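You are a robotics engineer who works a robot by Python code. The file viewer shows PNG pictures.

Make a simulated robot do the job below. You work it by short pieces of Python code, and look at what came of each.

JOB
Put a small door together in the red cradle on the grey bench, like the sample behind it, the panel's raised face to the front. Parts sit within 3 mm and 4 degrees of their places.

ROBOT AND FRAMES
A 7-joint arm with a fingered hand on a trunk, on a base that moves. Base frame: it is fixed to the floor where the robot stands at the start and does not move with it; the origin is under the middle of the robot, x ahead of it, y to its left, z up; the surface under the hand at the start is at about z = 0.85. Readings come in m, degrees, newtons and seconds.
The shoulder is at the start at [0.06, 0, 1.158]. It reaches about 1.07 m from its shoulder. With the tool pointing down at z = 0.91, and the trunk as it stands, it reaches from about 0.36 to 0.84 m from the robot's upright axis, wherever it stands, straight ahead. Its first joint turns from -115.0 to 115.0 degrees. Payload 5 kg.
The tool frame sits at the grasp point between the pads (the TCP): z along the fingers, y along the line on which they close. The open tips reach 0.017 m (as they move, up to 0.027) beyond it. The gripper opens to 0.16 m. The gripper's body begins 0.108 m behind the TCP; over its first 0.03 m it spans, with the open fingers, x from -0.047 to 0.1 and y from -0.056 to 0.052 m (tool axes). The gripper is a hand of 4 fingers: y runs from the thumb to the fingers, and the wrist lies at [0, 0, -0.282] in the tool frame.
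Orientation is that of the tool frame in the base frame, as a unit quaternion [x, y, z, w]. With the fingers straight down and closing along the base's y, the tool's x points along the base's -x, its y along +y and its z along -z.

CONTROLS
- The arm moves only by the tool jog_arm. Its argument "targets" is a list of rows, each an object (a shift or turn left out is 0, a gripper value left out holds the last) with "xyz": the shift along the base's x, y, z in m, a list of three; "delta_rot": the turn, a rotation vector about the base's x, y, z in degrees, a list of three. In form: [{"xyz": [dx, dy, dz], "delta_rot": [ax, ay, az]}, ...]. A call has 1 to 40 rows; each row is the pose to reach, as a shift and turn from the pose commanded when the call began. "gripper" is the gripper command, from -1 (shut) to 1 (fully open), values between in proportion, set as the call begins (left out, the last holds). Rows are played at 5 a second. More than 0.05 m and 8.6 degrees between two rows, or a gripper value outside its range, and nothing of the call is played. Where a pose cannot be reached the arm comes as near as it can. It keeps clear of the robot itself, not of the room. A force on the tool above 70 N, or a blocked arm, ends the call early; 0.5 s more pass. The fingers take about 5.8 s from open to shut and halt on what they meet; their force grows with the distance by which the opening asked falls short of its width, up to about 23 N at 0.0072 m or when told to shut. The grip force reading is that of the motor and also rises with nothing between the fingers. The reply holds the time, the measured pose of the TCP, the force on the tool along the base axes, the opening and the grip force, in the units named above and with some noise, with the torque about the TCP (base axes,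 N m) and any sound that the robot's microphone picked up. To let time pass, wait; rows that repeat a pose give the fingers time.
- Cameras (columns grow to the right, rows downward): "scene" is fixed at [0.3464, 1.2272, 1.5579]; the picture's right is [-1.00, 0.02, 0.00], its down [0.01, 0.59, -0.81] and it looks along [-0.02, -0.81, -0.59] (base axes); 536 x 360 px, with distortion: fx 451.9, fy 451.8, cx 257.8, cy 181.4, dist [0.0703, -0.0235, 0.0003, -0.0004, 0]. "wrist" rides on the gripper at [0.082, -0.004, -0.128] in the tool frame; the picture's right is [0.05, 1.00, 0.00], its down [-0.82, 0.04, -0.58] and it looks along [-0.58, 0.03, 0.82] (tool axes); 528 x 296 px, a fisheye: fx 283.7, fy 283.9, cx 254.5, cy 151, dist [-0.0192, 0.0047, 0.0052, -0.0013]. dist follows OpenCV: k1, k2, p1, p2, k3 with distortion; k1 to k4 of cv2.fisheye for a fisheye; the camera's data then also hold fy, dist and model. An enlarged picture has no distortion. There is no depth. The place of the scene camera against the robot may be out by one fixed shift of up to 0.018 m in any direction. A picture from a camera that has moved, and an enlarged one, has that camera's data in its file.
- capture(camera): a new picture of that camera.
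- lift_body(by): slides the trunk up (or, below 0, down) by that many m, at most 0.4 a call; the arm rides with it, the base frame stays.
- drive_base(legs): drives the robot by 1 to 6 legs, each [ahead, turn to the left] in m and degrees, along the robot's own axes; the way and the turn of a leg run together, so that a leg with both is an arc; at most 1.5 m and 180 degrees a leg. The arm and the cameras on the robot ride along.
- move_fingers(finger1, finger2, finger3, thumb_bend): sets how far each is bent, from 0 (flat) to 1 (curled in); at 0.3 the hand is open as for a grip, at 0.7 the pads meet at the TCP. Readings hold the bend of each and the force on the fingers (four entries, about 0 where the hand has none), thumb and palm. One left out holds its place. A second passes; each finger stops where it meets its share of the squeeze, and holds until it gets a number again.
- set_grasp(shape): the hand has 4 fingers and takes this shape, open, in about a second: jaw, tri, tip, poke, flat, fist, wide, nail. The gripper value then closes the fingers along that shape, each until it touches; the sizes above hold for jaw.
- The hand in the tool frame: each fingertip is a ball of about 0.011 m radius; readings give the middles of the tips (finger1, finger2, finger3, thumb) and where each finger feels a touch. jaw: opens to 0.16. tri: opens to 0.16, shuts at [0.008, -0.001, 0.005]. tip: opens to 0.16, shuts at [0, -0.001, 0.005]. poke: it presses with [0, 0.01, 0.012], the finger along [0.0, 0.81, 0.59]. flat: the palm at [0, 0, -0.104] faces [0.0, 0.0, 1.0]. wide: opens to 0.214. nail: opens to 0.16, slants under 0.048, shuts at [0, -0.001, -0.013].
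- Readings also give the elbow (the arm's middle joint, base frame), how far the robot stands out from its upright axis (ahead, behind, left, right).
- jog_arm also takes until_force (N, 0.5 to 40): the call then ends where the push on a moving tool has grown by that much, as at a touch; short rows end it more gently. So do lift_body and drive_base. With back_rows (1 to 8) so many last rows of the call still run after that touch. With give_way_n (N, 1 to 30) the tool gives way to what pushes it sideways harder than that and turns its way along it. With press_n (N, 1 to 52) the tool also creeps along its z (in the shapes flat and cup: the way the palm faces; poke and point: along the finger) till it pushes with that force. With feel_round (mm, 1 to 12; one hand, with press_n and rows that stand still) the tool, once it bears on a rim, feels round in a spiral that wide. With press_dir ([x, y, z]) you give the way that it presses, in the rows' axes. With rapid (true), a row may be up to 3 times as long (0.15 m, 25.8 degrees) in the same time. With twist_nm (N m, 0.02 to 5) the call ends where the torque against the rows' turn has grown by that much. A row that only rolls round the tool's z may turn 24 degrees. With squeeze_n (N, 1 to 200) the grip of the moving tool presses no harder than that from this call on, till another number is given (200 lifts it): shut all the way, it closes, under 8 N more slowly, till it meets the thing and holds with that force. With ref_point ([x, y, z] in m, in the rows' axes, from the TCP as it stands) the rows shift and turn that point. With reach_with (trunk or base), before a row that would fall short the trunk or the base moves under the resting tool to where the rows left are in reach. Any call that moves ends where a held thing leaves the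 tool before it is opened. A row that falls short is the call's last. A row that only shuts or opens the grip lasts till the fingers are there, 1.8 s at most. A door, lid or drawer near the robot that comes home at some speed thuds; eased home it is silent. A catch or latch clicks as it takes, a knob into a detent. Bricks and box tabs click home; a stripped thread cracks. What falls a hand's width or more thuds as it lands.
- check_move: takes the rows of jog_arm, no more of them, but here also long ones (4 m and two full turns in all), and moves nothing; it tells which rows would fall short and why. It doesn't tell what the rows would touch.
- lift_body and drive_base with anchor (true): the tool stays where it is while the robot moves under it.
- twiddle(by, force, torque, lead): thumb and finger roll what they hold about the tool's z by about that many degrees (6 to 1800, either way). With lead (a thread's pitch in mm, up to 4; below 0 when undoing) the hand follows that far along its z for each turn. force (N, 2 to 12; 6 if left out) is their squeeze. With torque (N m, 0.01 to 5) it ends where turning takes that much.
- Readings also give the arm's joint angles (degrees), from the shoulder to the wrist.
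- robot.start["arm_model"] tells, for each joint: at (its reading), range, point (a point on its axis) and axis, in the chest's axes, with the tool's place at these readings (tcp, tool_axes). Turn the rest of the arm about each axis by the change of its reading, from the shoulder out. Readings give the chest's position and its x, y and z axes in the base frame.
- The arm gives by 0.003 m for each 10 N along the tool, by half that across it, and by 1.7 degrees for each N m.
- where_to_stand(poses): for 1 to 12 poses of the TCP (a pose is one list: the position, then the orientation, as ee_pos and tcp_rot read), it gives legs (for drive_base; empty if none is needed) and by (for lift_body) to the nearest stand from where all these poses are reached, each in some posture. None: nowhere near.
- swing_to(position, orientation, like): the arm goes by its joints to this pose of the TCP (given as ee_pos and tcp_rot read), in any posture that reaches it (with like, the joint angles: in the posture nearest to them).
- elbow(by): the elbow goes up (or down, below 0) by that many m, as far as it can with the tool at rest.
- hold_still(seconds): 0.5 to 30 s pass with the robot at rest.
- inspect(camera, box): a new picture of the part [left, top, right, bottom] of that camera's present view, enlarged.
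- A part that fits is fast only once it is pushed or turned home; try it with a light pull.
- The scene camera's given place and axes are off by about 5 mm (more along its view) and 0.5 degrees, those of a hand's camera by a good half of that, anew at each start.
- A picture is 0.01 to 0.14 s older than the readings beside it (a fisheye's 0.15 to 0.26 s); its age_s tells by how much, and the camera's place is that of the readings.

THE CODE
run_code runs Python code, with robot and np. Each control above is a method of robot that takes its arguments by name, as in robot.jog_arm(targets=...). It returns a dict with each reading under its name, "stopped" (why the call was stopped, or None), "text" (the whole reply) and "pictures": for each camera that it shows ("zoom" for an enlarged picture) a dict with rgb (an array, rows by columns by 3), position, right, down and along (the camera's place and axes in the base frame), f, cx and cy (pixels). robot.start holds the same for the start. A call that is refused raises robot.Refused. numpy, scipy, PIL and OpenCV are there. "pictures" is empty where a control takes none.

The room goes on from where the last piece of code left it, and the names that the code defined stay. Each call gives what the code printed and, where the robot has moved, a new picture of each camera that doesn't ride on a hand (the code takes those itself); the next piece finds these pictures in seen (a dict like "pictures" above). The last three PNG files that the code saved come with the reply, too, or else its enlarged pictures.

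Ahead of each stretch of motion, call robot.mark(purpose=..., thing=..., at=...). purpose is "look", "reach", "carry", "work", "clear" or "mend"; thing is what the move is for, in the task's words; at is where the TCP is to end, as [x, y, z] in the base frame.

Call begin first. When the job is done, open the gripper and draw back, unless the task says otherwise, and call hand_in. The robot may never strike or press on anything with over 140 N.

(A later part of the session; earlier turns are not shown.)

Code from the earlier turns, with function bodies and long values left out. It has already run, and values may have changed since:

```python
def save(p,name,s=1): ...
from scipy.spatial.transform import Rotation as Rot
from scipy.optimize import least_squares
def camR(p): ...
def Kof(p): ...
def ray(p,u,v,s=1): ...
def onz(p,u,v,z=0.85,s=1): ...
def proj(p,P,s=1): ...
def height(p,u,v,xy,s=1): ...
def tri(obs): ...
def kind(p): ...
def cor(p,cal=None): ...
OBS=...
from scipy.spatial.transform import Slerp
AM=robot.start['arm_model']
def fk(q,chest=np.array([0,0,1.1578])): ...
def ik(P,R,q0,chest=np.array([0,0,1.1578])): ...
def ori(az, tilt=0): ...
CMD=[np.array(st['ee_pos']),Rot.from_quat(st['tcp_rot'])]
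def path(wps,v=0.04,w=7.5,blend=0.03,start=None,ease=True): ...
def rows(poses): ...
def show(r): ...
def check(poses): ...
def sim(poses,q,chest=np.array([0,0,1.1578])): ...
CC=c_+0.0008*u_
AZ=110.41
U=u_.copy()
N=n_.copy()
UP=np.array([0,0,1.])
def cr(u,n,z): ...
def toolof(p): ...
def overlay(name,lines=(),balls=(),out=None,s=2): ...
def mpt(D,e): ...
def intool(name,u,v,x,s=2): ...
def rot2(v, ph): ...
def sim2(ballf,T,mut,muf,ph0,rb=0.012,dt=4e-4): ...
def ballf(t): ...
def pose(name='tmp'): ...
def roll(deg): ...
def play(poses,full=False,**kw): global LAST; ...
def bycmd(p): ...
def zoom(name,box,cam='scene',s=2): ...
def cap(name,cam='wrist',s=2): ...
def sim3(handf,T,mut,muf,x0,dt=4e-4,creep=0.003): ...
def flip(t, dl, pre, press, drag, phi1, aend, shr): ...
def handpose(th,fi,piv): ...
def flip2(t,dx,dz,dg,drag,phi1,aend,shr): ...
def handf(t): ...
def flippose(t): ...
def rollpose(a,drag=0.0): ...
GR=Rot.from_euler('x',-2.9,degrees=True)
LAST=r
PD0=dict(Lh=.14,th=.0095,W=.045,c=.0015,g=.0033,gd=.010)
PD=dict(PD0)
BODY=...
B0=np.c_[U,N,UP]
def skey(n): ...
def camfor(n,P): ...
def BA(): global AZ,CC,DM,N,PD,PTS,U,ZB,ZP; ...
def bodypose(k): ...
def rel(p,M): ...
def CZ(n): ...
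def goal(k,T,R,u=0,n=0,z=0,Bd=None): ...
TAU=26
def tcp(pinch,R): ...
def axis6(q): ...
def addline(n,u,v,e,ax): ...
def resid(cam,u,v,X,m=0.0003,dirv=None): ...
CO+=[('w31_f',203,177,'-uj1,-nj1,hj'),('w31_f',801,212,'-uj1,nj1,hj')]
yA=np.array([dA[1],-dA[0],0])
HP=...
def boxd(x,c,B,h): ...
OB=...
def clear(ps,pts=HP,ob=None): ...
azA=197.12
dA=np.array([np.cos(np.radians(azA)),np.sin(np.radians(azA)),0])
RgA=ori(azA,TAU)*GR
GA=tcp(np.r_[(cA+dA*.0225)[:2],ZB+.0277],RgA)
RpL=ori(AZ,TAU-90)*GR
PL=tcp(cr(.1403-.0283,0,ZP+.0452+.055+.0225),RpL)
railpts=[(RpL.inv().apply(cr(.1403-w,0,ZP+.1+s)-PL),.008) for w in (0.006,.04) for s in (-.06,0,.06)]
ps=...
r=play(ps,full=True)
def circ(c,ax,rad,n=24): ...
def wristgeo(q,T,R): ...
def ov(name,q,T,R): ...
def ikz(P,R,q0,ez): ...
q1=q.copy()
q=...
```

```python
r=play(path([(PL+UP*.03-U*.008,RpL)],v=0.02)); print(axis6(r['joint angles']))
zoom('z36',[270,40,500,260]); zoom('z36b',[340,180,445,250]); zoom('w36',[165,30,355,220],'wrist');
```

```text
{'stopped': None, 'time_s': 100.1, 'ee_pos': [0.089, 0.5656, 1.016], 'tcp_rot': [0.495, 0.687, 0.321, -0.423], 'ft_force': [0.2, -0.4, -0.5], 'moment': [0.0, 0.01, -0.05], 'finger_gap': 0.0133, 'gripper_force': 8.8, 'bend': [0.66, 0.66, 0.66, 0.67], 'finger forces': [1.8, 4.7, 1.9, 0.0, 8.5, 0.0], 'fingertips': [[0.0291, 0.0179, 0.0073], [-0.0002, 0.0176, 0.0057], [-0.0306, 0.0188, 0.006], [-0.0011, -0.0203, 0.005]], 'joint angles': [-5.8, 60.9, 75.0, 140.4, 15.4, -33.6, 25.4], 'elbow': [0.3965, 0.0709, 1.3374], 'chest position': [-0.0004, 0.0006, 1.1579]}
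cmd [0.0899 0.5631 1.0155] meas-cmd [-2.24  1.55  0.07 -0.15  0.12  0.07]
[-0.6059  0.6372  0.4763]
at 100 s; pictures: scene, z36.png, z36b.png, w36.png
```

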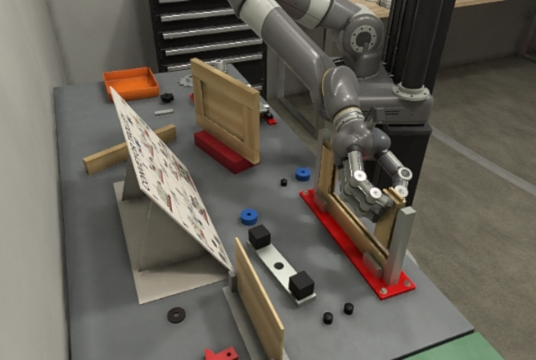

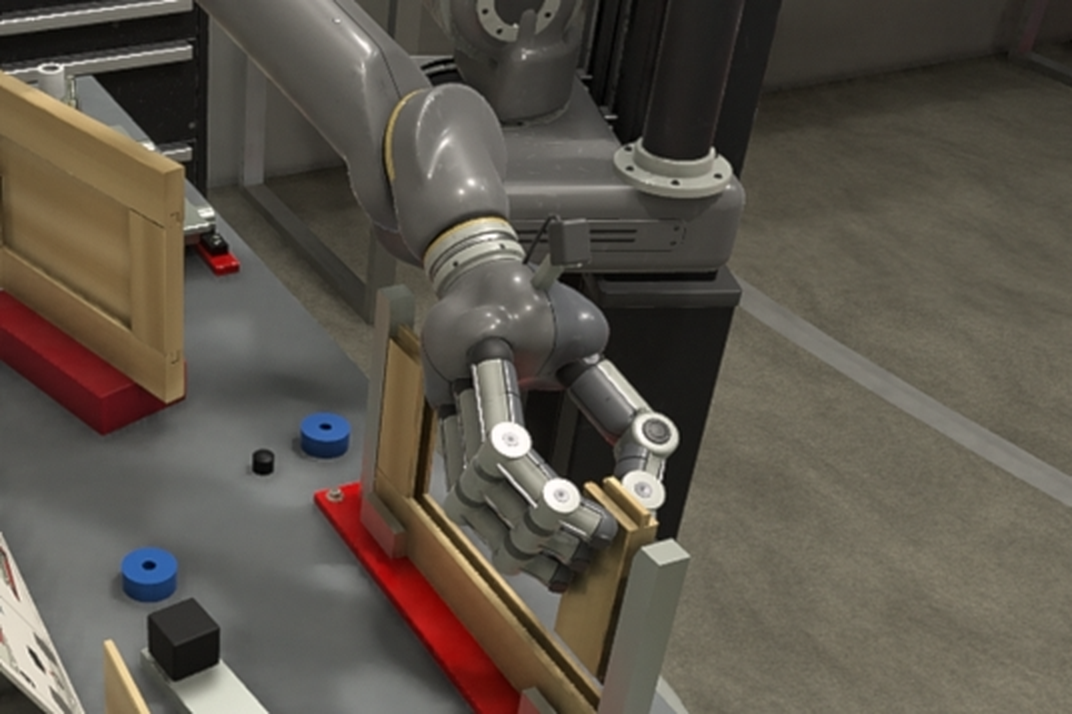

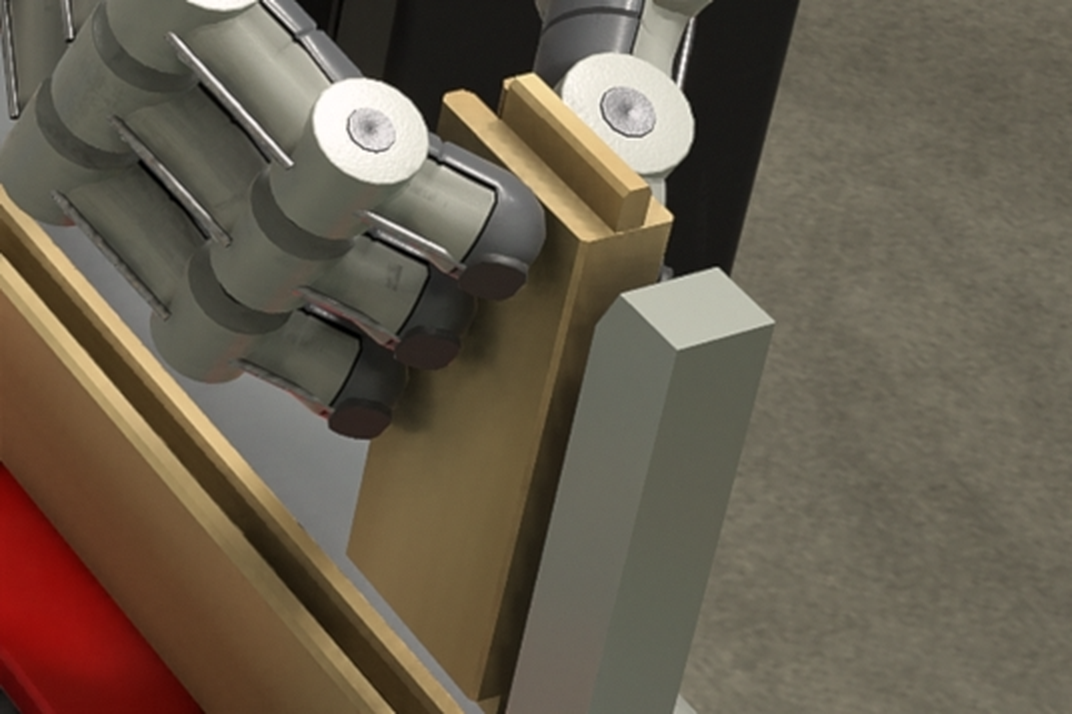

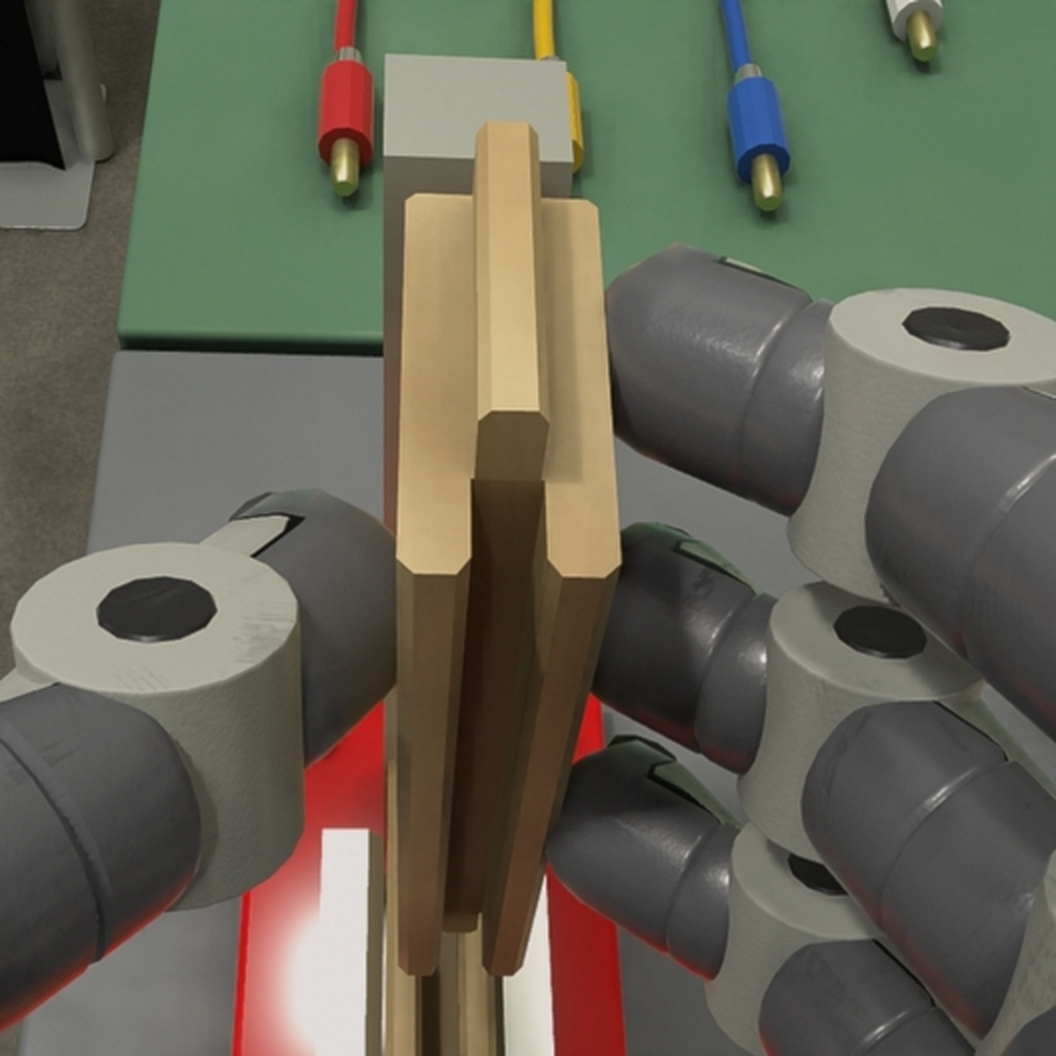

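```python
CO+=[('w36',385,53,'up1,-np,hp'),('w36',566,61,'up1,np,hp'),('w36',322,829,'uj1,-nj1,hj')]
BODY['r36']=dict(p=cr(.132,0,ZP+.075),obs=[('w36',396,557,'-W+c,-th,Lr'),('w36',622,563,'-W+c,th,Lr'),('w36',413,575,'-W,-th+c,Lr'),('w36',606,579,'-W,th-c,Lr'),('w36',415,193,'0,-th+.001,Lr'),('w36',589,199,'0,th-.001,Lr'),('w36',486,121,'0,-tt+tc,Lr+tl'),('w36',527,122,'0,tt-tc,Lr+tl'),('w36',491,410,'-W+gd,-tt+tc,Lr+tl'),('w36',538,412,'-W+gd,tt-tc,Lr+tl'),('w36',408,976,'-W,-th+c,0'),('w36',513,976,'-W,th-c,0'),
('z36b',443,95,'-W+c,th,Lr'),('z36b',346,550,'-W+c,th,0'),('z36b',587,242,'0,th-.001,Lr'),('z36b',671,220,'0,-th+.001,Lr'),('z36b',480,702,'0,th-.001,0'),('z36b',512,77,'-W+gd,tt-tc,Lr+tl')])
BA(); print(rel(*bodypose('r36'))); Bc=np.c_[U,N,UP]
print('stile',[(Bc.T@(onz(CZ('w36'),u,1050,ZP+.0438,2)-CC)*1000).round(1) for u in (386,503)])
TG,RG=goal('r36',*CMD,u=.1404,n=0,z=.0453); print(TG)
def wristgeo(q,T,R):
    w=T+R.apply([0,0,-.282]); a=-axis6(q); return [circ(w+a*s,a,rad,48) for s,rad in ((-.025,.047),(0.0,.048),(.028,.046))]+[circ(T+R.apply([0,0,z]),R.apply([0,0,1]),rad) for z,rad in((-.19,.033),(-.215,.033),(-.245,.038))]
q=np.array(LAST['joint angles'])
for ex in (.38,.41,.43):
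    q,e=ikz(TG,RG,q,ex); X=np.concatenate(wristgeo(q,TG,RG)); print(ex,q.round(0),[round(min(boxd(x,*OB[k]) for x in X),4) for k in ('postR','railR','sample')])
```

```text
chi2 147.0 n 384 par 165 [(2.1, '((np.float64(0.1083), np.float64(0.487), np.float64(1.1448))'), (2.2, "(('z36b', 480, 702, '0,th-.001,0'), 'r36')"), (2.8, "('z_crR', 403, 415, '-uj1,nj1,0')"), (3.0, "(('z36b', 443, 95, '-W+c,th,Lr'), 'r36')")]
{'scene': array([ 0.0057,  0.0047,  0.0091,  0.0024, -0.0048, -0.0017]), 'wrist': array([-0.0005, -0.0019,  0.0009, -0.0001, -0.0008, -0.0006])} 0.8501905022491154
{'cx': 0.1242, 'cy': 0.4693, 'yaw': 1.9294, 'zp': 0.8601, 'uj0': 0.0852, 'uj1': 0.1351, 'nj0': 0.01, 'nj1': 0.022, 'hj': 0.024, 'up0': 0.1407, 'up1': 0.1608, 'np': 0.01, 'hp': 0.1824} 110.54892992943897
{'Lh': 0.1402, 'th': 0.0096, 'W': 0.0452, 'c': 0.0015, 'g': 0.0033, 'gd': 0.01, 'Lr': 0.1102, 'tl': 0.0091, 'tt': 0.003, 'tc': 0.0011}
station [0.382  0.2827 1.2995] [ 0.4 -0.1 -0.4] [-0.1  -0.1   0.04]
station [ 0.6239 -0.0346  1.0816] [-0.  -0.3 -0.2] [-0.01  0.01 -0.02]
station [0.0866 0.5446 1.2185] [ 0.5  0.  -0.1] [-0.13 -0.04  0.03]
station [ 0.6542 -0.1118  1.0291] [-0.2  0.1 -0. ] [-0.01 -0.    0.03]
station [0.0892 0.5432 1.0467] [-0.6 -0.6 -0. ] [-0.03  0.03  0.05]
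station [0.0982 0.5135 1.0019] [ 0.4 -0.  -0.2] [0.04 0.02 0.04]
station [0.0971 0.5041 0.9649] [-0.9 -0.   0.1] [ 0.11 -0.03  0.02]
station [0.1083 0.487  1.1448] [0.4 0.7 1.2] [ 0.05  0.07 -0.08]
(array([133.89,   2.62,  76.48]), array([-0.48, -0.33, -0.71]))
stile [array([85.9, -9.1, 43.8]), array([85.8, 11. , 43.8])]
[0.0864 0.5682 0.9841]
0.38 [-12.  57.  66. 139.  -1. -36.  43.] [np.float64(0.0103), np.float64(0.0187), np.float64(0.154)]
0.41 [ -8.  66.  71. 139.  11. -35.  25.] [np.float64(0.0094), np.float64(0.0187), np.float64(0.1458)]
0.43 [ -5.  74.  75. 139.  22. -36.   9.] [np.float64(0.0095), np.float64(0.0187), np.float64(0.1396)]
at 100 s; pictures: none, as the robot has not moved
```

```python
TG,RG=goal('r36',*CMD,u=.1402,n=.0005,z=.0453)
ps=[((CMD[0]+TG+UP*.025)/2,Slerp([0,1],Rot.concatenate([CMD[1],RG]))(.5))]+[(TG+UP*h,RG) for h in (.023,.019,.015,.012,.009,.006,.003,.001,-.001,-.0025,-.004,-.005)]
r=play(ps,until_force=6,full=True)
zoom('z37',[270,40,500,260]); zoom('z37b',[335,195,440,265]); zoom('w37',[165,30,355,250],'wrist');
```

```text
time_s: 103.1
ee_pos: [0.087, 0.567, 0.985]
tcp_rot: [0.49, 0.691, 0.315, -0.429]
ft_force: [0.5, -0.3, 1.8]
moment: [0.0, 0.01, 0.0]
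finger_gap: 0.0135
gripper_force: 8.7
shape: jaw
bend: [0.66, 0.66, 0.66, 0.67]
finger forces: [2.3, 5.1, 2.0, 0.0, 9.3, 0.0]
fingertips: [[0.0296, 0.0176, 0.0062], [-0.0002, 0.0176, 0.0057], [-0.0306, 0.0188, 0.006], [-0.0011, -0.0203, 0.005]]
touch: [[0.0301, 0.0094, 0.0057], [0.0006, 0.0101, 0.0054], [-0.0305, 0.0095, 0.006], [0.0003, -0.0092, 0.0049]]
joint angles: [-7.8, 66.2, 70.9, 138.9, 11.5, -34.7, 24.0]
elbow: [0.4085, 0.0861, 1.3031]
joints allow a turn about the tool's z of: [150.0, -300.0]
trunk travel left (down, up): [-0.767, 0.223]
robot x, y, heading: [-0.0029, 0.002, -0.2]
stands out: [0.499, 0.302, 0.608, 0.345]
chest position: [-0.0002, 0.0005, 1.1578]
chest axes: [[1.0, 0.0, -0.0001], [0.0, 1.0, -0.0001], [0.0001, 0.0001, 1.0]]
stopped in row 12: the force on the tool changed by as much as was asked; the commanded pose now lies on the row's line, as far along as the tool got
cmd [0.0869 0.5682 0.9849] meas-cmd [-1.31 -0.83  0.    0.23 -0.08 -0.08]
at 103 s; pictures: scene, z37.png, z37b.png, w37.png
```

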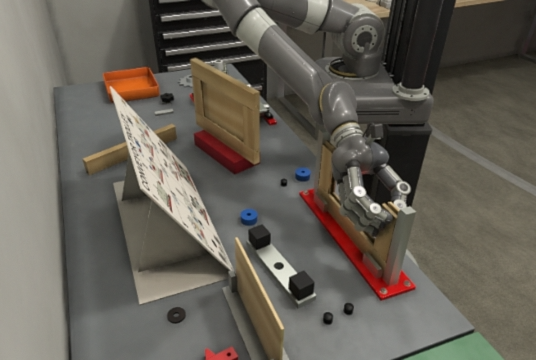

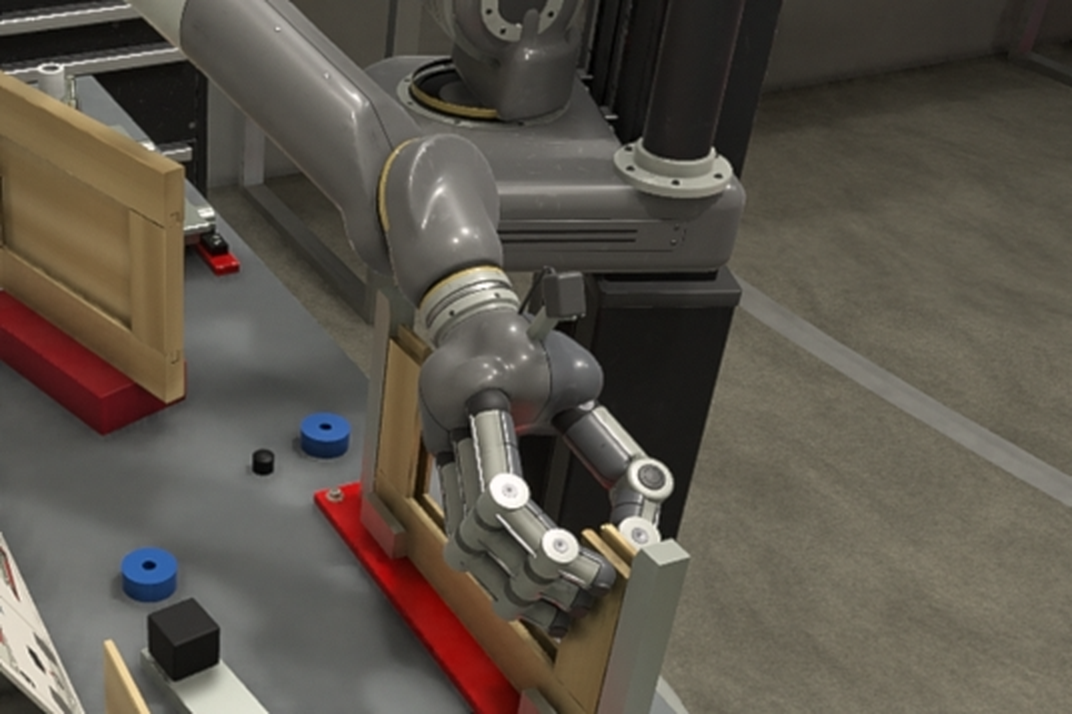

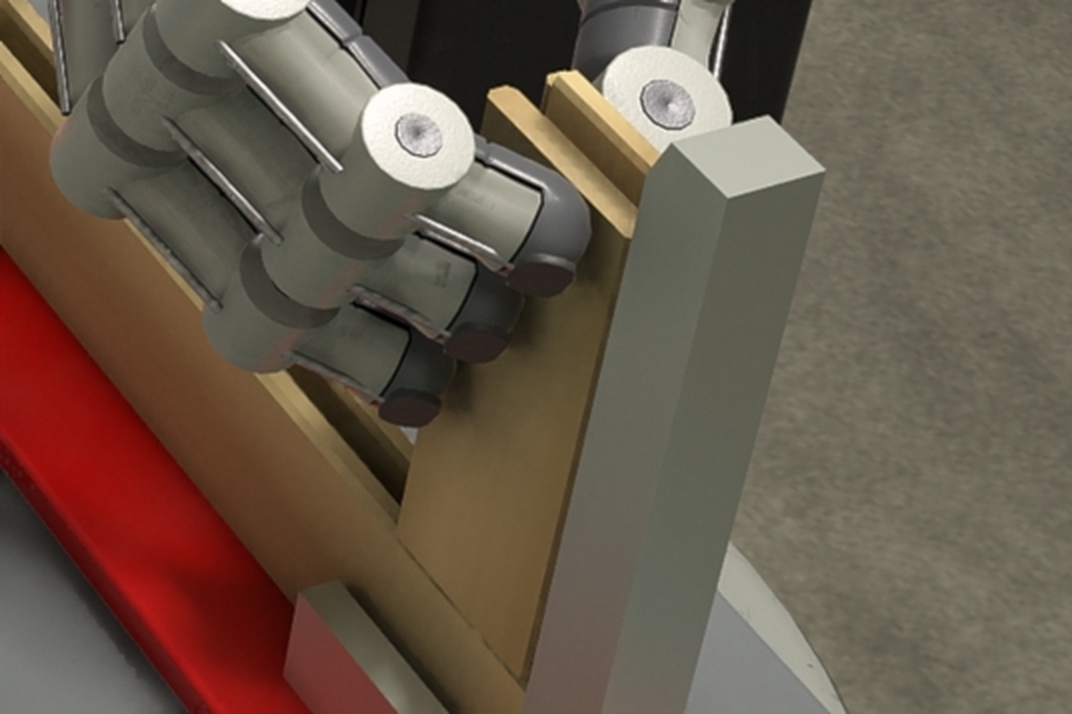

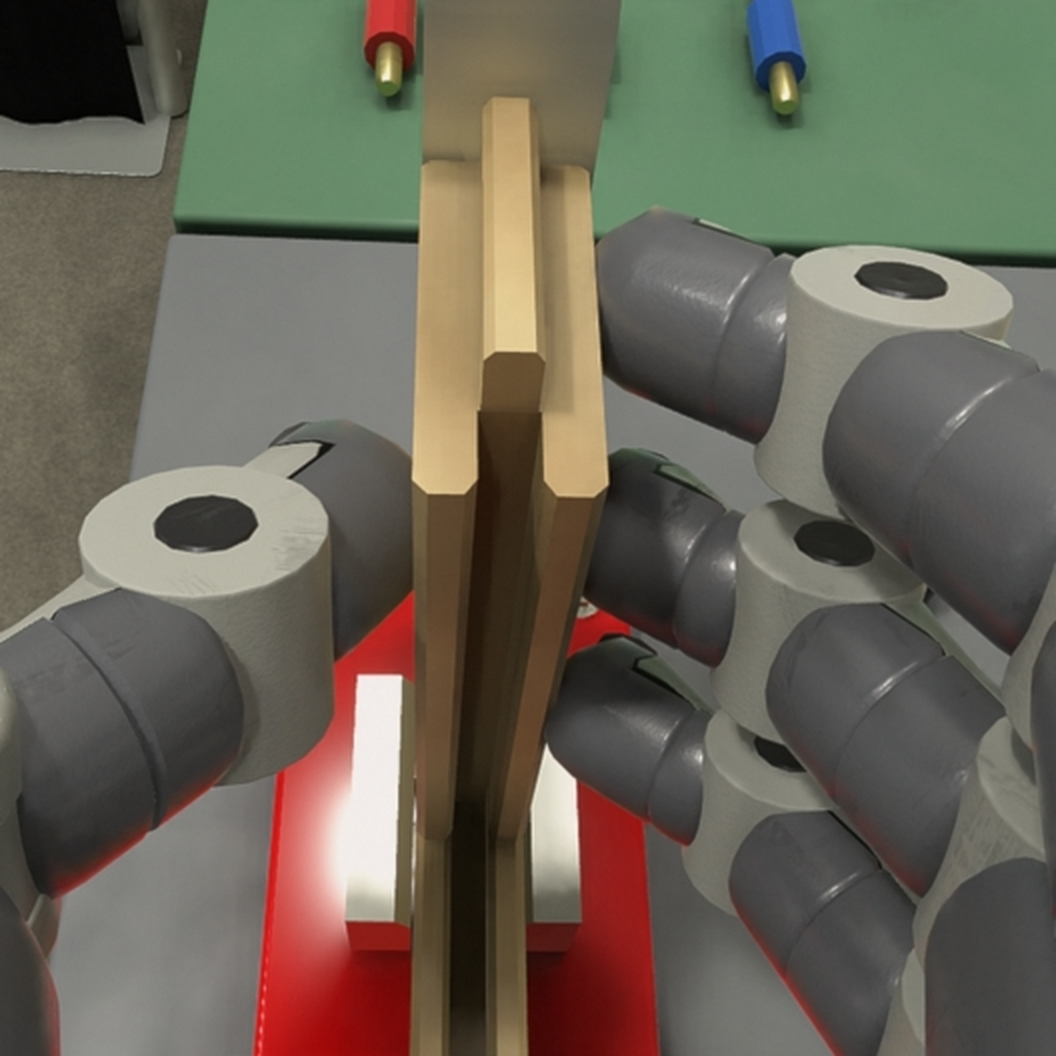

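```python
PD0.update(Pl=.1045,Ph=.129,b0=.012,b1=.03,fr=.006)
BODY['p0']=dict(p=np.array([.336,.716,.857]),obs=[('z_panel',402,70,'-Pl+tc,tt,Ph-tc'),('z_panel',414,65,'-Pl,-tt+tc,Ph'),('z_panel',647,554,'Pl-tc,tt,Ph-tc'),('z_panel',664,549,'Pl,-tt+tc,Ph'),
('w23_p',529,690,'-Pl,tt-tc,Ph'),('w23_p',510,683,'-Pl+tc,-tt,Ph-tc'),('w23_p',497,612,'-Pl+b0,-tt,Ph-b0'),('w23_p',457,526,'-Pl+b1,-tt-fr,Ph-b1'),('w23_p',237,508,'-Pl+b1,-tt-fr,b1'),
('w32_p',284,823,'-Pl,tt-tc,Ph'),('w32_p',301,810,'-Pl+tc,-tt,Ph-tc'),('w32_p',334,753,'-Pl+b0,-tt,Ph-b0'),('w32_p',393,670,'-Pl+b1,-tt-fr,Ph-b1'),('w32_p',255,418,'-Pl+b1,-tt-fr,b1'),('w32_p',828,408,'Pl-b1,-tt-fr,b1'),('w32_p',1048,660,'Pl-b1,-tt-fr,Ph-b1'),('w32_p',200,340,'-.08,-tt,tc',0),('w32_p',790,335,'.08,-tt,tc',0),
('w_panel',566,465,'-Pl+b1,-tt-fr,Ph-b1'),('w_panel',328,476,'-Pl+b1,-tt-fr,b1'),('w_panel',551,514,'-Pl+b0,-tt,Ph-b0')])
OBS['bar'][0].append(('w32_p',325,66))
BA(); print(rel(*bodypose('p0')),bodypose('p0')[0])
pp,Mp=bodypose('p0'); azP=np.degrees(np.arctan2(Mp[1,0],Mp[0,0]))
GRp=Rot.from_euler('x',-3.3,degrees=True)
RgP=Rot.from_matrix(Mp@B0.T)*ori(np.degrees(np.arctan2(B0[1,0],B0[0,0])),-10)*GRp; GP=tcp(pp+Mp@np.array([0,-PD['fr']/2,PD['Ph']-.045]),RgP); print(GP,azP)
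OB['railL']=(cr(.118,0,ZP+.1),Bc,np.array([.023,.0096,.065])); OB['panel']=(pp+Mp@np.array([0,-.003,.0645]),Mp,np.array([.1045,.006,.0645]))
c0=CMD[0].copy()
ps=path([(c0+UP*.045-U*.012,CMD[1]),(c0+UP*.115-U*.02+N*.01,ori(AZ,-52)*GR),(np.r_[(GP-N*.04-U*.03)[:2],1.075],ori(AZ,-18)*GR),(GP+UP*.07,RgP)],v=0.03,w=7,blend=.02); print(len(ps)); check(ps+[(GP,RgP),(GP+UP*.06,RgP)]); clear(ps)
```

```text
chi2 211.3 n 437 par 182 [(2.3, "(('z36b', 480, 702, '0,th-.001,0'), 'r36')"), (2.8, "('z_crR', 403, 415, '-uj1,nj1,0')"), (3.0, "(('z36b', 443, 95, '-W+c,th,Lr'), 'r36')"), (5.0, "(('w32_p', 255, 418, '-Pl+b1,-tt-fr,b1'), 'p0')")]
{'scene': array([ 0.005 ,  0.0051,  0.0091,  0.0027, -0.0044, -0.0016]), 'wrist': array([-0.0006, -0.0019,  0.0009, -0.0006,  0.0002,  0.0002])} 0.8502439541663964
{'cx': 0.1246, 'cy': 0.4693, 'yaw': 1.9289, 'zp': 0.86, 'uj0': 0.0852, 'uj1': 0.1352, 'nj0': 0.01, 'nj1': 0.022, 'hj': 0.024, 'up0': 0.1408, 'up1': 0.1608, 'np': 0.01, 'hp': 0.1824} 110.51557995976455
{'Lh': 0.1403, 'th': 0.0096, 'W': 0.0452, 'c': 0.0015, 'g': 0.0033, 'gd': 0.01, 'Lr': 0.1102, 'tl': 0.0091, 'tt': 0.0027, 'tc': 0.0008, 'Pl': 0.1042, 'Ph': 0.1297, 'b0': 0.014, 'b1': 0.0303, 'fr': 0.0062}
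station [0.382  0.2827 1.2995] [ 0.6 -0.4 -0.6] [-0.14 -0.11  0.02]
station [ 0.6239 -0.0346  1.0816] [ 0.1 -0.5 -0.2] [-0.01  0.01 -0.03]
station [0.0866 0.5446 1.2185] [ 0.7 -0.1 -0.2] [-0.13  0.02 -0.02]
station [0.2178 0.2844 1.0649] [-1.2  0.6  0.7] [0.13 0.   0.16]
station [ 0.6542 -0.1118  1.0291] [-0.2  0.1 -0. ] [-0.02 -0.    0.02]
station [0.0892 0.5432 1.0467] [-0.5 -0.7 -0.2] [-0.02  0.05  0.05]
station [0.0982 0.5135 1.0019] [ 0.5 -0.1 -0.4] [0.04 0.04 0.03]
station [0.0971 0.5041 0.9649] [-0.8 -0.1  0.1] [ 0.1  -0.02  0.01]
station [0.1083 0.487  1.1448] [0.6 0.8 1.1] [ 0.06  0.09 -0.08]
(array([154.82, 287.03,  -4.12]), array([-1.41,  0.19, -0.03])) [0.3391 0.7149 0.8559]
[0.3348 0.712  0.9454] 110.48656836947497
16
every row is in reach
fingertips at the last pose, as now bent (base frame): [[0.341, 0.747, 1.006], [0.351, 0.72, 1.001], [0.363, 0.692, 0.995], [0.316, 0.706, 0.999]]
postR 0.0214 row 0 pt 11
postL 0.0135 row 0 pt 3
railR 0.0212 row 0 pt 8
sample 0.1378 row 0 pt 12
railL 0.004 row 0 pt 4
panel 0.018 row 15 pt 4
at 103 s; pictures: scene
```

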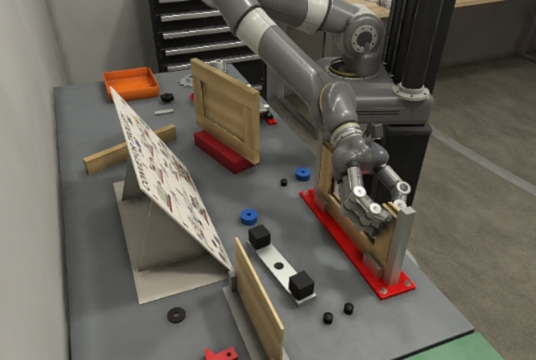

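```python
PD0.update(pt=.0027,pc=.0008)
BODY['p0']['obs']=[o[:3]+(o[3].replace('tt','pt').replace('tc','pc'),)+o[4:] for o in BODY['p0']['obs'] if o[1:3]!=(255,418)]
robot.mark(purpose='clear',thing='second short bar of the door',at=[float(x) for x in c0])
r=play([tuple(CMD)],gripper=-1+2*0.034/0.16)
robot.mark(purpose='reach',thing='panel',at=[float(x) for x in GP])
r=play(ps[:11]); 
if r['elbow'][2]>1.28: r=play(ps[11:])
zoom('z38',[200,40,500,360]); zoom('z38b',[290,110,440,300]); zoom('w38',[140,0,390,296],'wrist');
```

```text
{'stopped': None, 'time_s': 104.3, 'ee_pos': [0.0869, 0.5671, 0.9847], 'tcp_rot': [0.49, 0.691, 0.315, -0.429], 'ft_force': [-0.7, 0.1, -0.4], 'moment': [-0.02, 0.02, -0.01], 'finger_gap': 0.0334, 'gripper_force': 0.0, 'bend': [0.62, 0.62, 0.62, 0.62], 'finger forces': [0.0, 0.1, 0.0, 0.1, 0.1, 0.0], 'fingertips': [[0.0306, 0.0268, 0.0071], [0.0002, 0.0274, 0.0056], [-0.0298, 0.0276, 0.006], [-0.001, -0.0301, 0.0042]], 'joint angles': [-7.8, 66.2, 70.9, 138.9, 11.5, -34.7, 24.0], 'elbow': [0.4085, 0.0861, 1.3031], 'chest position': [-0.0003, 0.0005, 1.1578]}
cmd [0.0869 0.5682 0.9849] meas-cmd [-1.4  -0.73 -0.3   0.22 -0.08 -0.08]
{'stopped': None, 'time_s': 107.1, 'ee_pos': [0.2709, 0.6483, 1.0799], 'tcp_rot': [0.561, 0.8, 0.138, -0.161], 'ft_force': [0.5, -0.6, -0.6], 'moment': [-0.02, 0.0, 0.0], 'finger_gap': 0.0332, 'gripper_force': 0.0, 'bend': [0.62, 0.61, 0.62, 0.62], 'finger forces': [0.0, 0.0, 0.1, 0.0, 0.0, 0.1], 'fingertips': [[0.0306, 0.0268, 0.0071], [-0.0007, 0.0278, 0.0058], [-0.0298, 0.0276, 0.006], [-0.001, -0.0301, 0.0042]], 'joint angles': [-43.3, 31.3, 31.4, 88.9, -15.6, 50.6, 36.1], 'elbow': [0.215, 0.1704, 1.473], 'chest position': [-0.0005, 0.0004, 1.1578]}
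cmd [0.2703 0.6485 1.0795] meas-cmd [ 0.04 -1.34  0.32  0.32  0.03  0.09]
{'stopped': None, 'time_s': 108.6, 'ee_pos': [0.3347, 0.7122, 1.0163], 'tcp_rot': [0.567, 0.818, 0.084, -0.05], 'ft_force': [0.8, 0.8, -0.6], 'moment': [-0.01, -0.01, -0.01], 'finger_gap': 0.0332, 'gripper_force': 0.0, 'bend': [0.62, 0.61, 0.62, 0.62], 'finger forces': [0.1, 0.0, 0.0, 0.1, 0.1, 0.0], 'fingertips': [[0.0306, 0.0268, 0.0071], [-0.0007, 0.0278, 0.0058], [-0.0298, 0.0276, 0.006], [-0.001, -0.0301, 0.0042]], 'joint angles': [-58.3, 51.9, 19.4, 56.8, -34.1, 73.6, 33.3], 'elbow': [0.2217, 0.2865, 1.3653], 'chest position': [-0.0002, 0.0004, 1.1578]}
cmd [0.3348 0.712  1.0154] meas-cmd [-0.45  0.18  0.27  0.05  0.   -0.26]
at 109 s; pictures: scene, z38.png, z38b.png, w38.png
```

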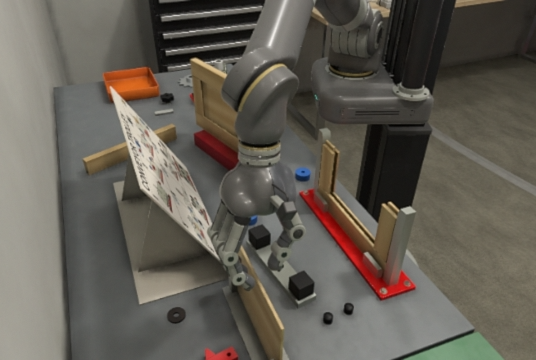

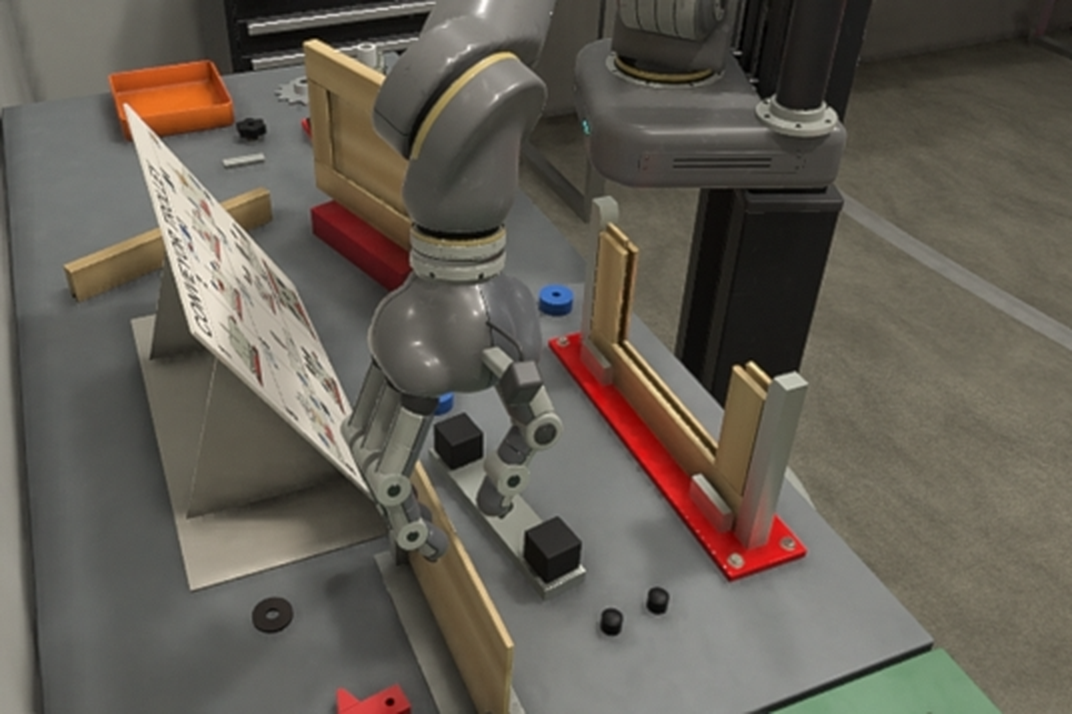

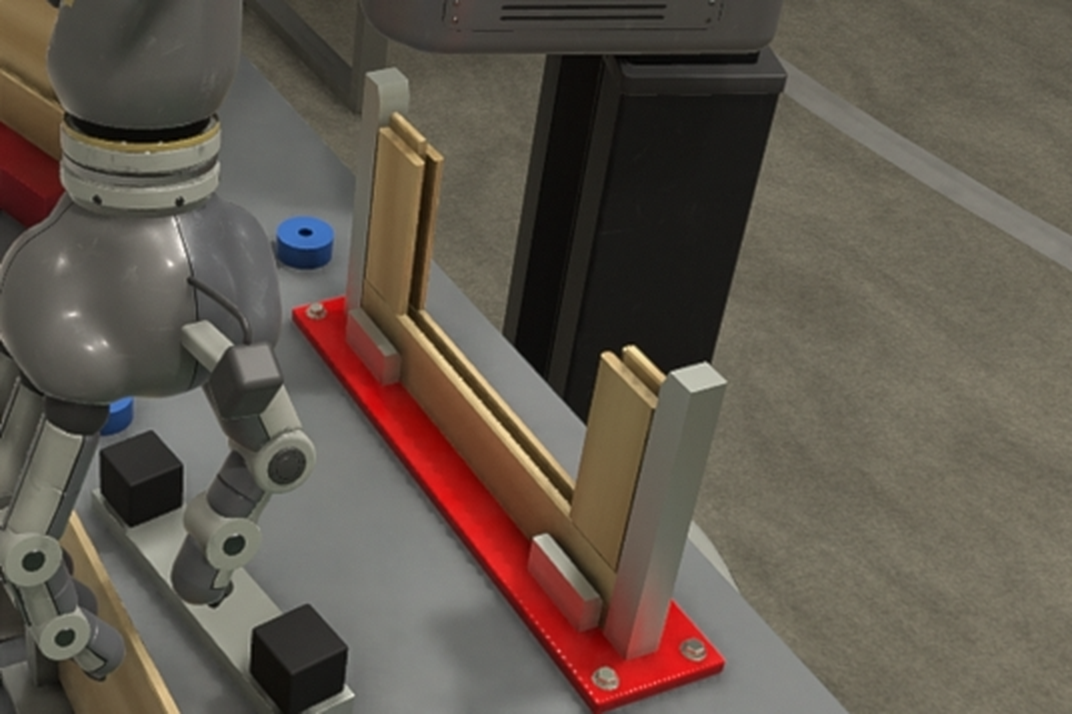

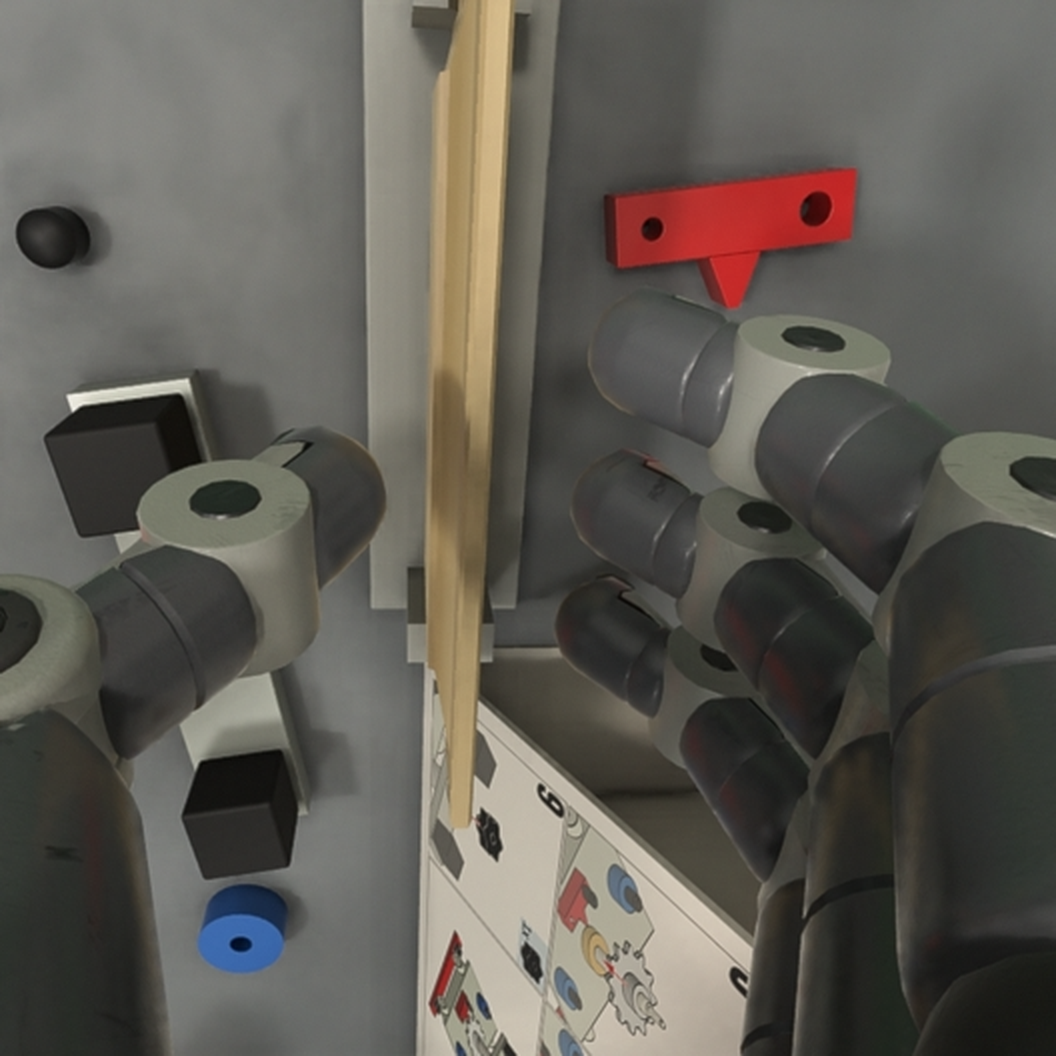

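```python
ztop=(pp+Mp@[0,0,PD['Ph']])[2]
X=[onz(CZ('w38'),u,v,ztop,2) for u,v in [(498,3),(461,828)]]; E=[Mp.T@(x-pp) for x in X]; print(E)
dn=np.mean([e[1] for e in E]); GP2=GP+Mp[:,1]*dn
r=play(path([(GP2,RgP)],v=0.02),gripper=-1+2*0.028/0.16)
r=play([tuple(CMD)],gripper=-1,squeeze_n=10,full=True)
zoom('w39',[140,0,390,296],'wrist'); zoom('z39',[190,225,330,360]);
```

```text
[array([0.0827, 0.0006, 0.1294]), array([-0.1036, -0.0003,  0.13  ])]
{'stopped': None, 'time_s': 110.1, 'ee_pos': [0.3349, 0.7126, 0.945], 'tcp_rot': [0.567, 0.818, 0.084, -0.05], 'ft_force': [-0.3, 0.6, -0.9], 'moment': [0.01, 0.0, -0.02], 'finger_gap': 0.0281, 'gripper_force': 0.1, 'bend': [0.63, 0.63, 0.63, 0.63], 'finger forces': [0.0, 0.0, 0.0, 0.0, 0.0, 0.1], 'fingertips': [[0.0307, 0.0253, 0.0072], [0.0, 0.0243, 0.0059], [-0.0295, 0.0241, 0.0057], [0.0004, -0.0268, 0.0043]], 'joint angles': [-58.0, 55.7, 19.1, 60.6, -32.5, 64.6, 37.0], 'elbow': [0.2282, 0.2949, 1.3442], 'chest position': [-0.0003, 0.0006, 1.1578]}
cmd [0.3349 0.7121 0.9454] meas-cmd [-0.57 -0.03 -0.61  0.05 -0.03 -0.18]
time_s: 112.0
ee_pos: [0.3347, 0.7127, 0.9453]
tcp_rot: [0.567, 0.818, 0.085, -0.05]
ft_force: [0.2, -1.1, 0.5]
mean force: [-0.24, 0.05, 0.18]
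moment: [0.03, 0.06, -0.03]
finger_gap: 0.0065
gripper_force: 9.6
shape: jaw
bend: [0.68, 0.68, 0.68, 0.69]
finger forces: [3.8, 3.2, 2.8, 0.1, 10.0, 0.1]
fingertips: [[0.0309, 0.0148, 0.0067], [-0.0004, 0.0155, 0.0066], [-0.0291, 0.0155, 0.006], [-0.0004, -0.0157, 0.0038]]
touch: [[0.03, 0.0068, 0.0065], [0.0004, 0.0054, 0.0056], [-0.03, 0.0054, 0.0051], [-0.0009, -0.0062, 0.0057]]
joint angles: [-58.0, 55.6, 19.1, 60.6, -32.4, 64.5, 37.1]
elbow: [0.2282, 0.2949, 1.3442]
joints allow a turn about the tool's z of: [180.0, -220.0]
trunk travel left (down, up): [-0.767, 0.223]
robot x, y, heading: [-0.0029, 0.002, -0.2]
stands out: [0.411, 0.302, 0.783, 0.345]
chest position: [-0.0003, 0.0007, 1.1578]
chest axes: [[1.0, 0.0, 0.0], [0.0, 1.0, -0.0003], [0.0, 0.0003, 1.0]]
cmd [0.3349 0.7121 0.9454] meas-cmd [-0.75  0.11 -0.29  0.    0.04 -0.14]
at 112 s; pictures: scene, w39.png, z39.png
```

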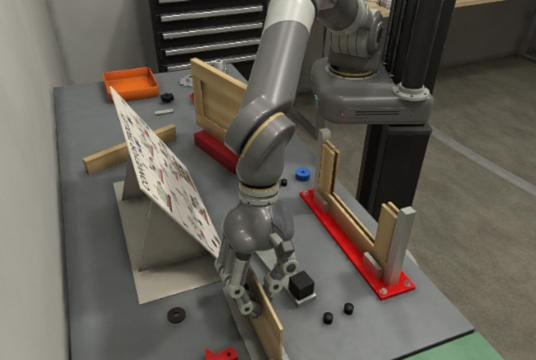

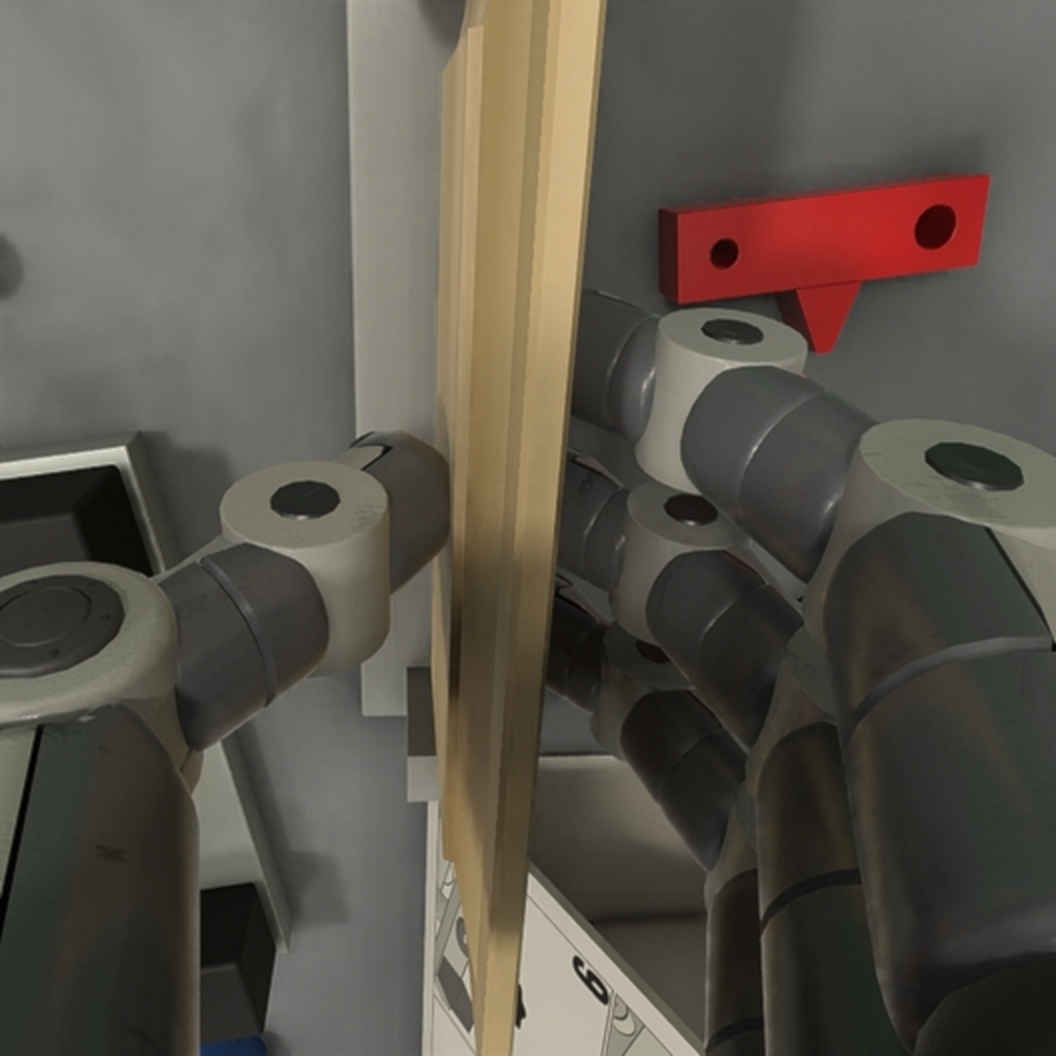

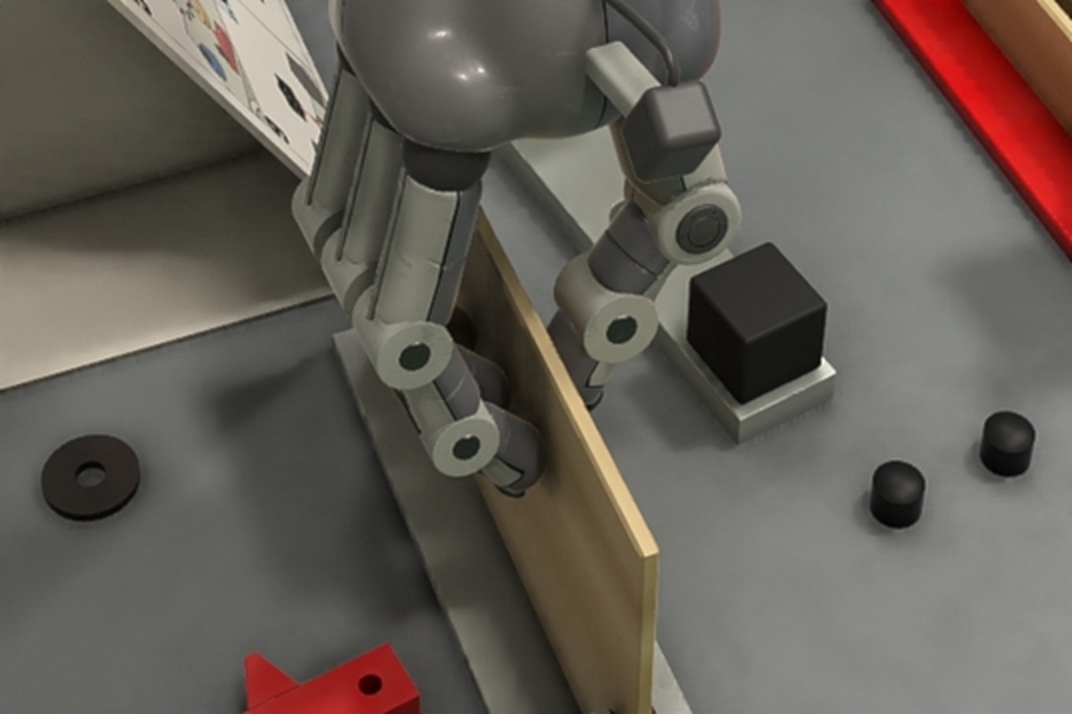

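```python
TG,RG=goal('p0',GP,RgP); print(TG)
ps=path([(CMD[0]+UP*.085,CMD[1]),(TG+U*.07+N*.16+UP*.19,RG),(TG+UP*.215+N*.01,RG),(TG+UP*.18,RG)],v=0.026,blend=.02); print(len(ps)); check(ps)
robot.mark(purpose='carry',thing='panel',at=[float(x) for x in TG+UP*.0352])
r=play(ps,full=True)
zoom('z40',[270,40,500,260]); zoom('z40n',[345,160,440,223]); zoom('z40f',[295,105,385,165]);
```

```text
[0.1221 0.4675 0.9496]
20
every row is in reach
fingertips at the last pose, as now bent (base frame): [[0.126, 0.502, 1.129], [0.136, 0.474, 1.124], [0.146, 0.446, 1.119], [0.107, 0.463, 1.124]]
time_s: 116.4
ee_pos: [0.1217, 0.4691, 1.1283]
tcp_rot: [0.568, 0.818, 0.076, -0.053]
ft_force: [0.6, 0.1, -0.8]
moment: [0.0, 0.04, 0.03]
finger_gap: 0.0065
gripper_force: 10.0
shape: jaw
bend: [0.68, 0.68, 0.68, 0.69]
finger forces: [3.6, 3.2, 3.2, 0.0, 9.8, 0.0]
fingertips: [[0.0305, 0.0134, 0.0069], [0.0003, 0.0142, 0.0069], [-0.0291, 0.0155, 0.006], [-0.0004, -0.0157, 0.0038]]
touch: [[0.0297, 0.0053, 0.006], [0.0001, 0.0059, 0.0056], [-0.0301, 0.0052, 0.0046], [0.0004, -0.006, 0.0046]]
joint angles: [-52.7, 1.9, 29.5, 114.6, -16.0, 62.5, 44.3]
elbow: [0.0707, 0.0488, 1.5454]
joints allow a turn about the tool's z of: [120.0, -210.0]
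trunk travel left (down, up): [-0.767, 0.223]
robot x, y, heading: [-0.0029, 0.002, -0.2]
stands out: [0.302, 0.302, 0.541, 0.345]
chest position: [-0.0002, 0.0011, 1.157]
chest axes: [[1.0, 0.0, 0.0], [0.0, 1.0, -0.0002], [0.0, 0.0002, 1.0]]
cmd [0.1221 0.4675 1.1296] meas-cmd [-2.37  0.43 -1.37 -0.27 -0.13 -0.26]
at 116 s; pictures: scene, z40.png, z40n.png, z40f.png
```

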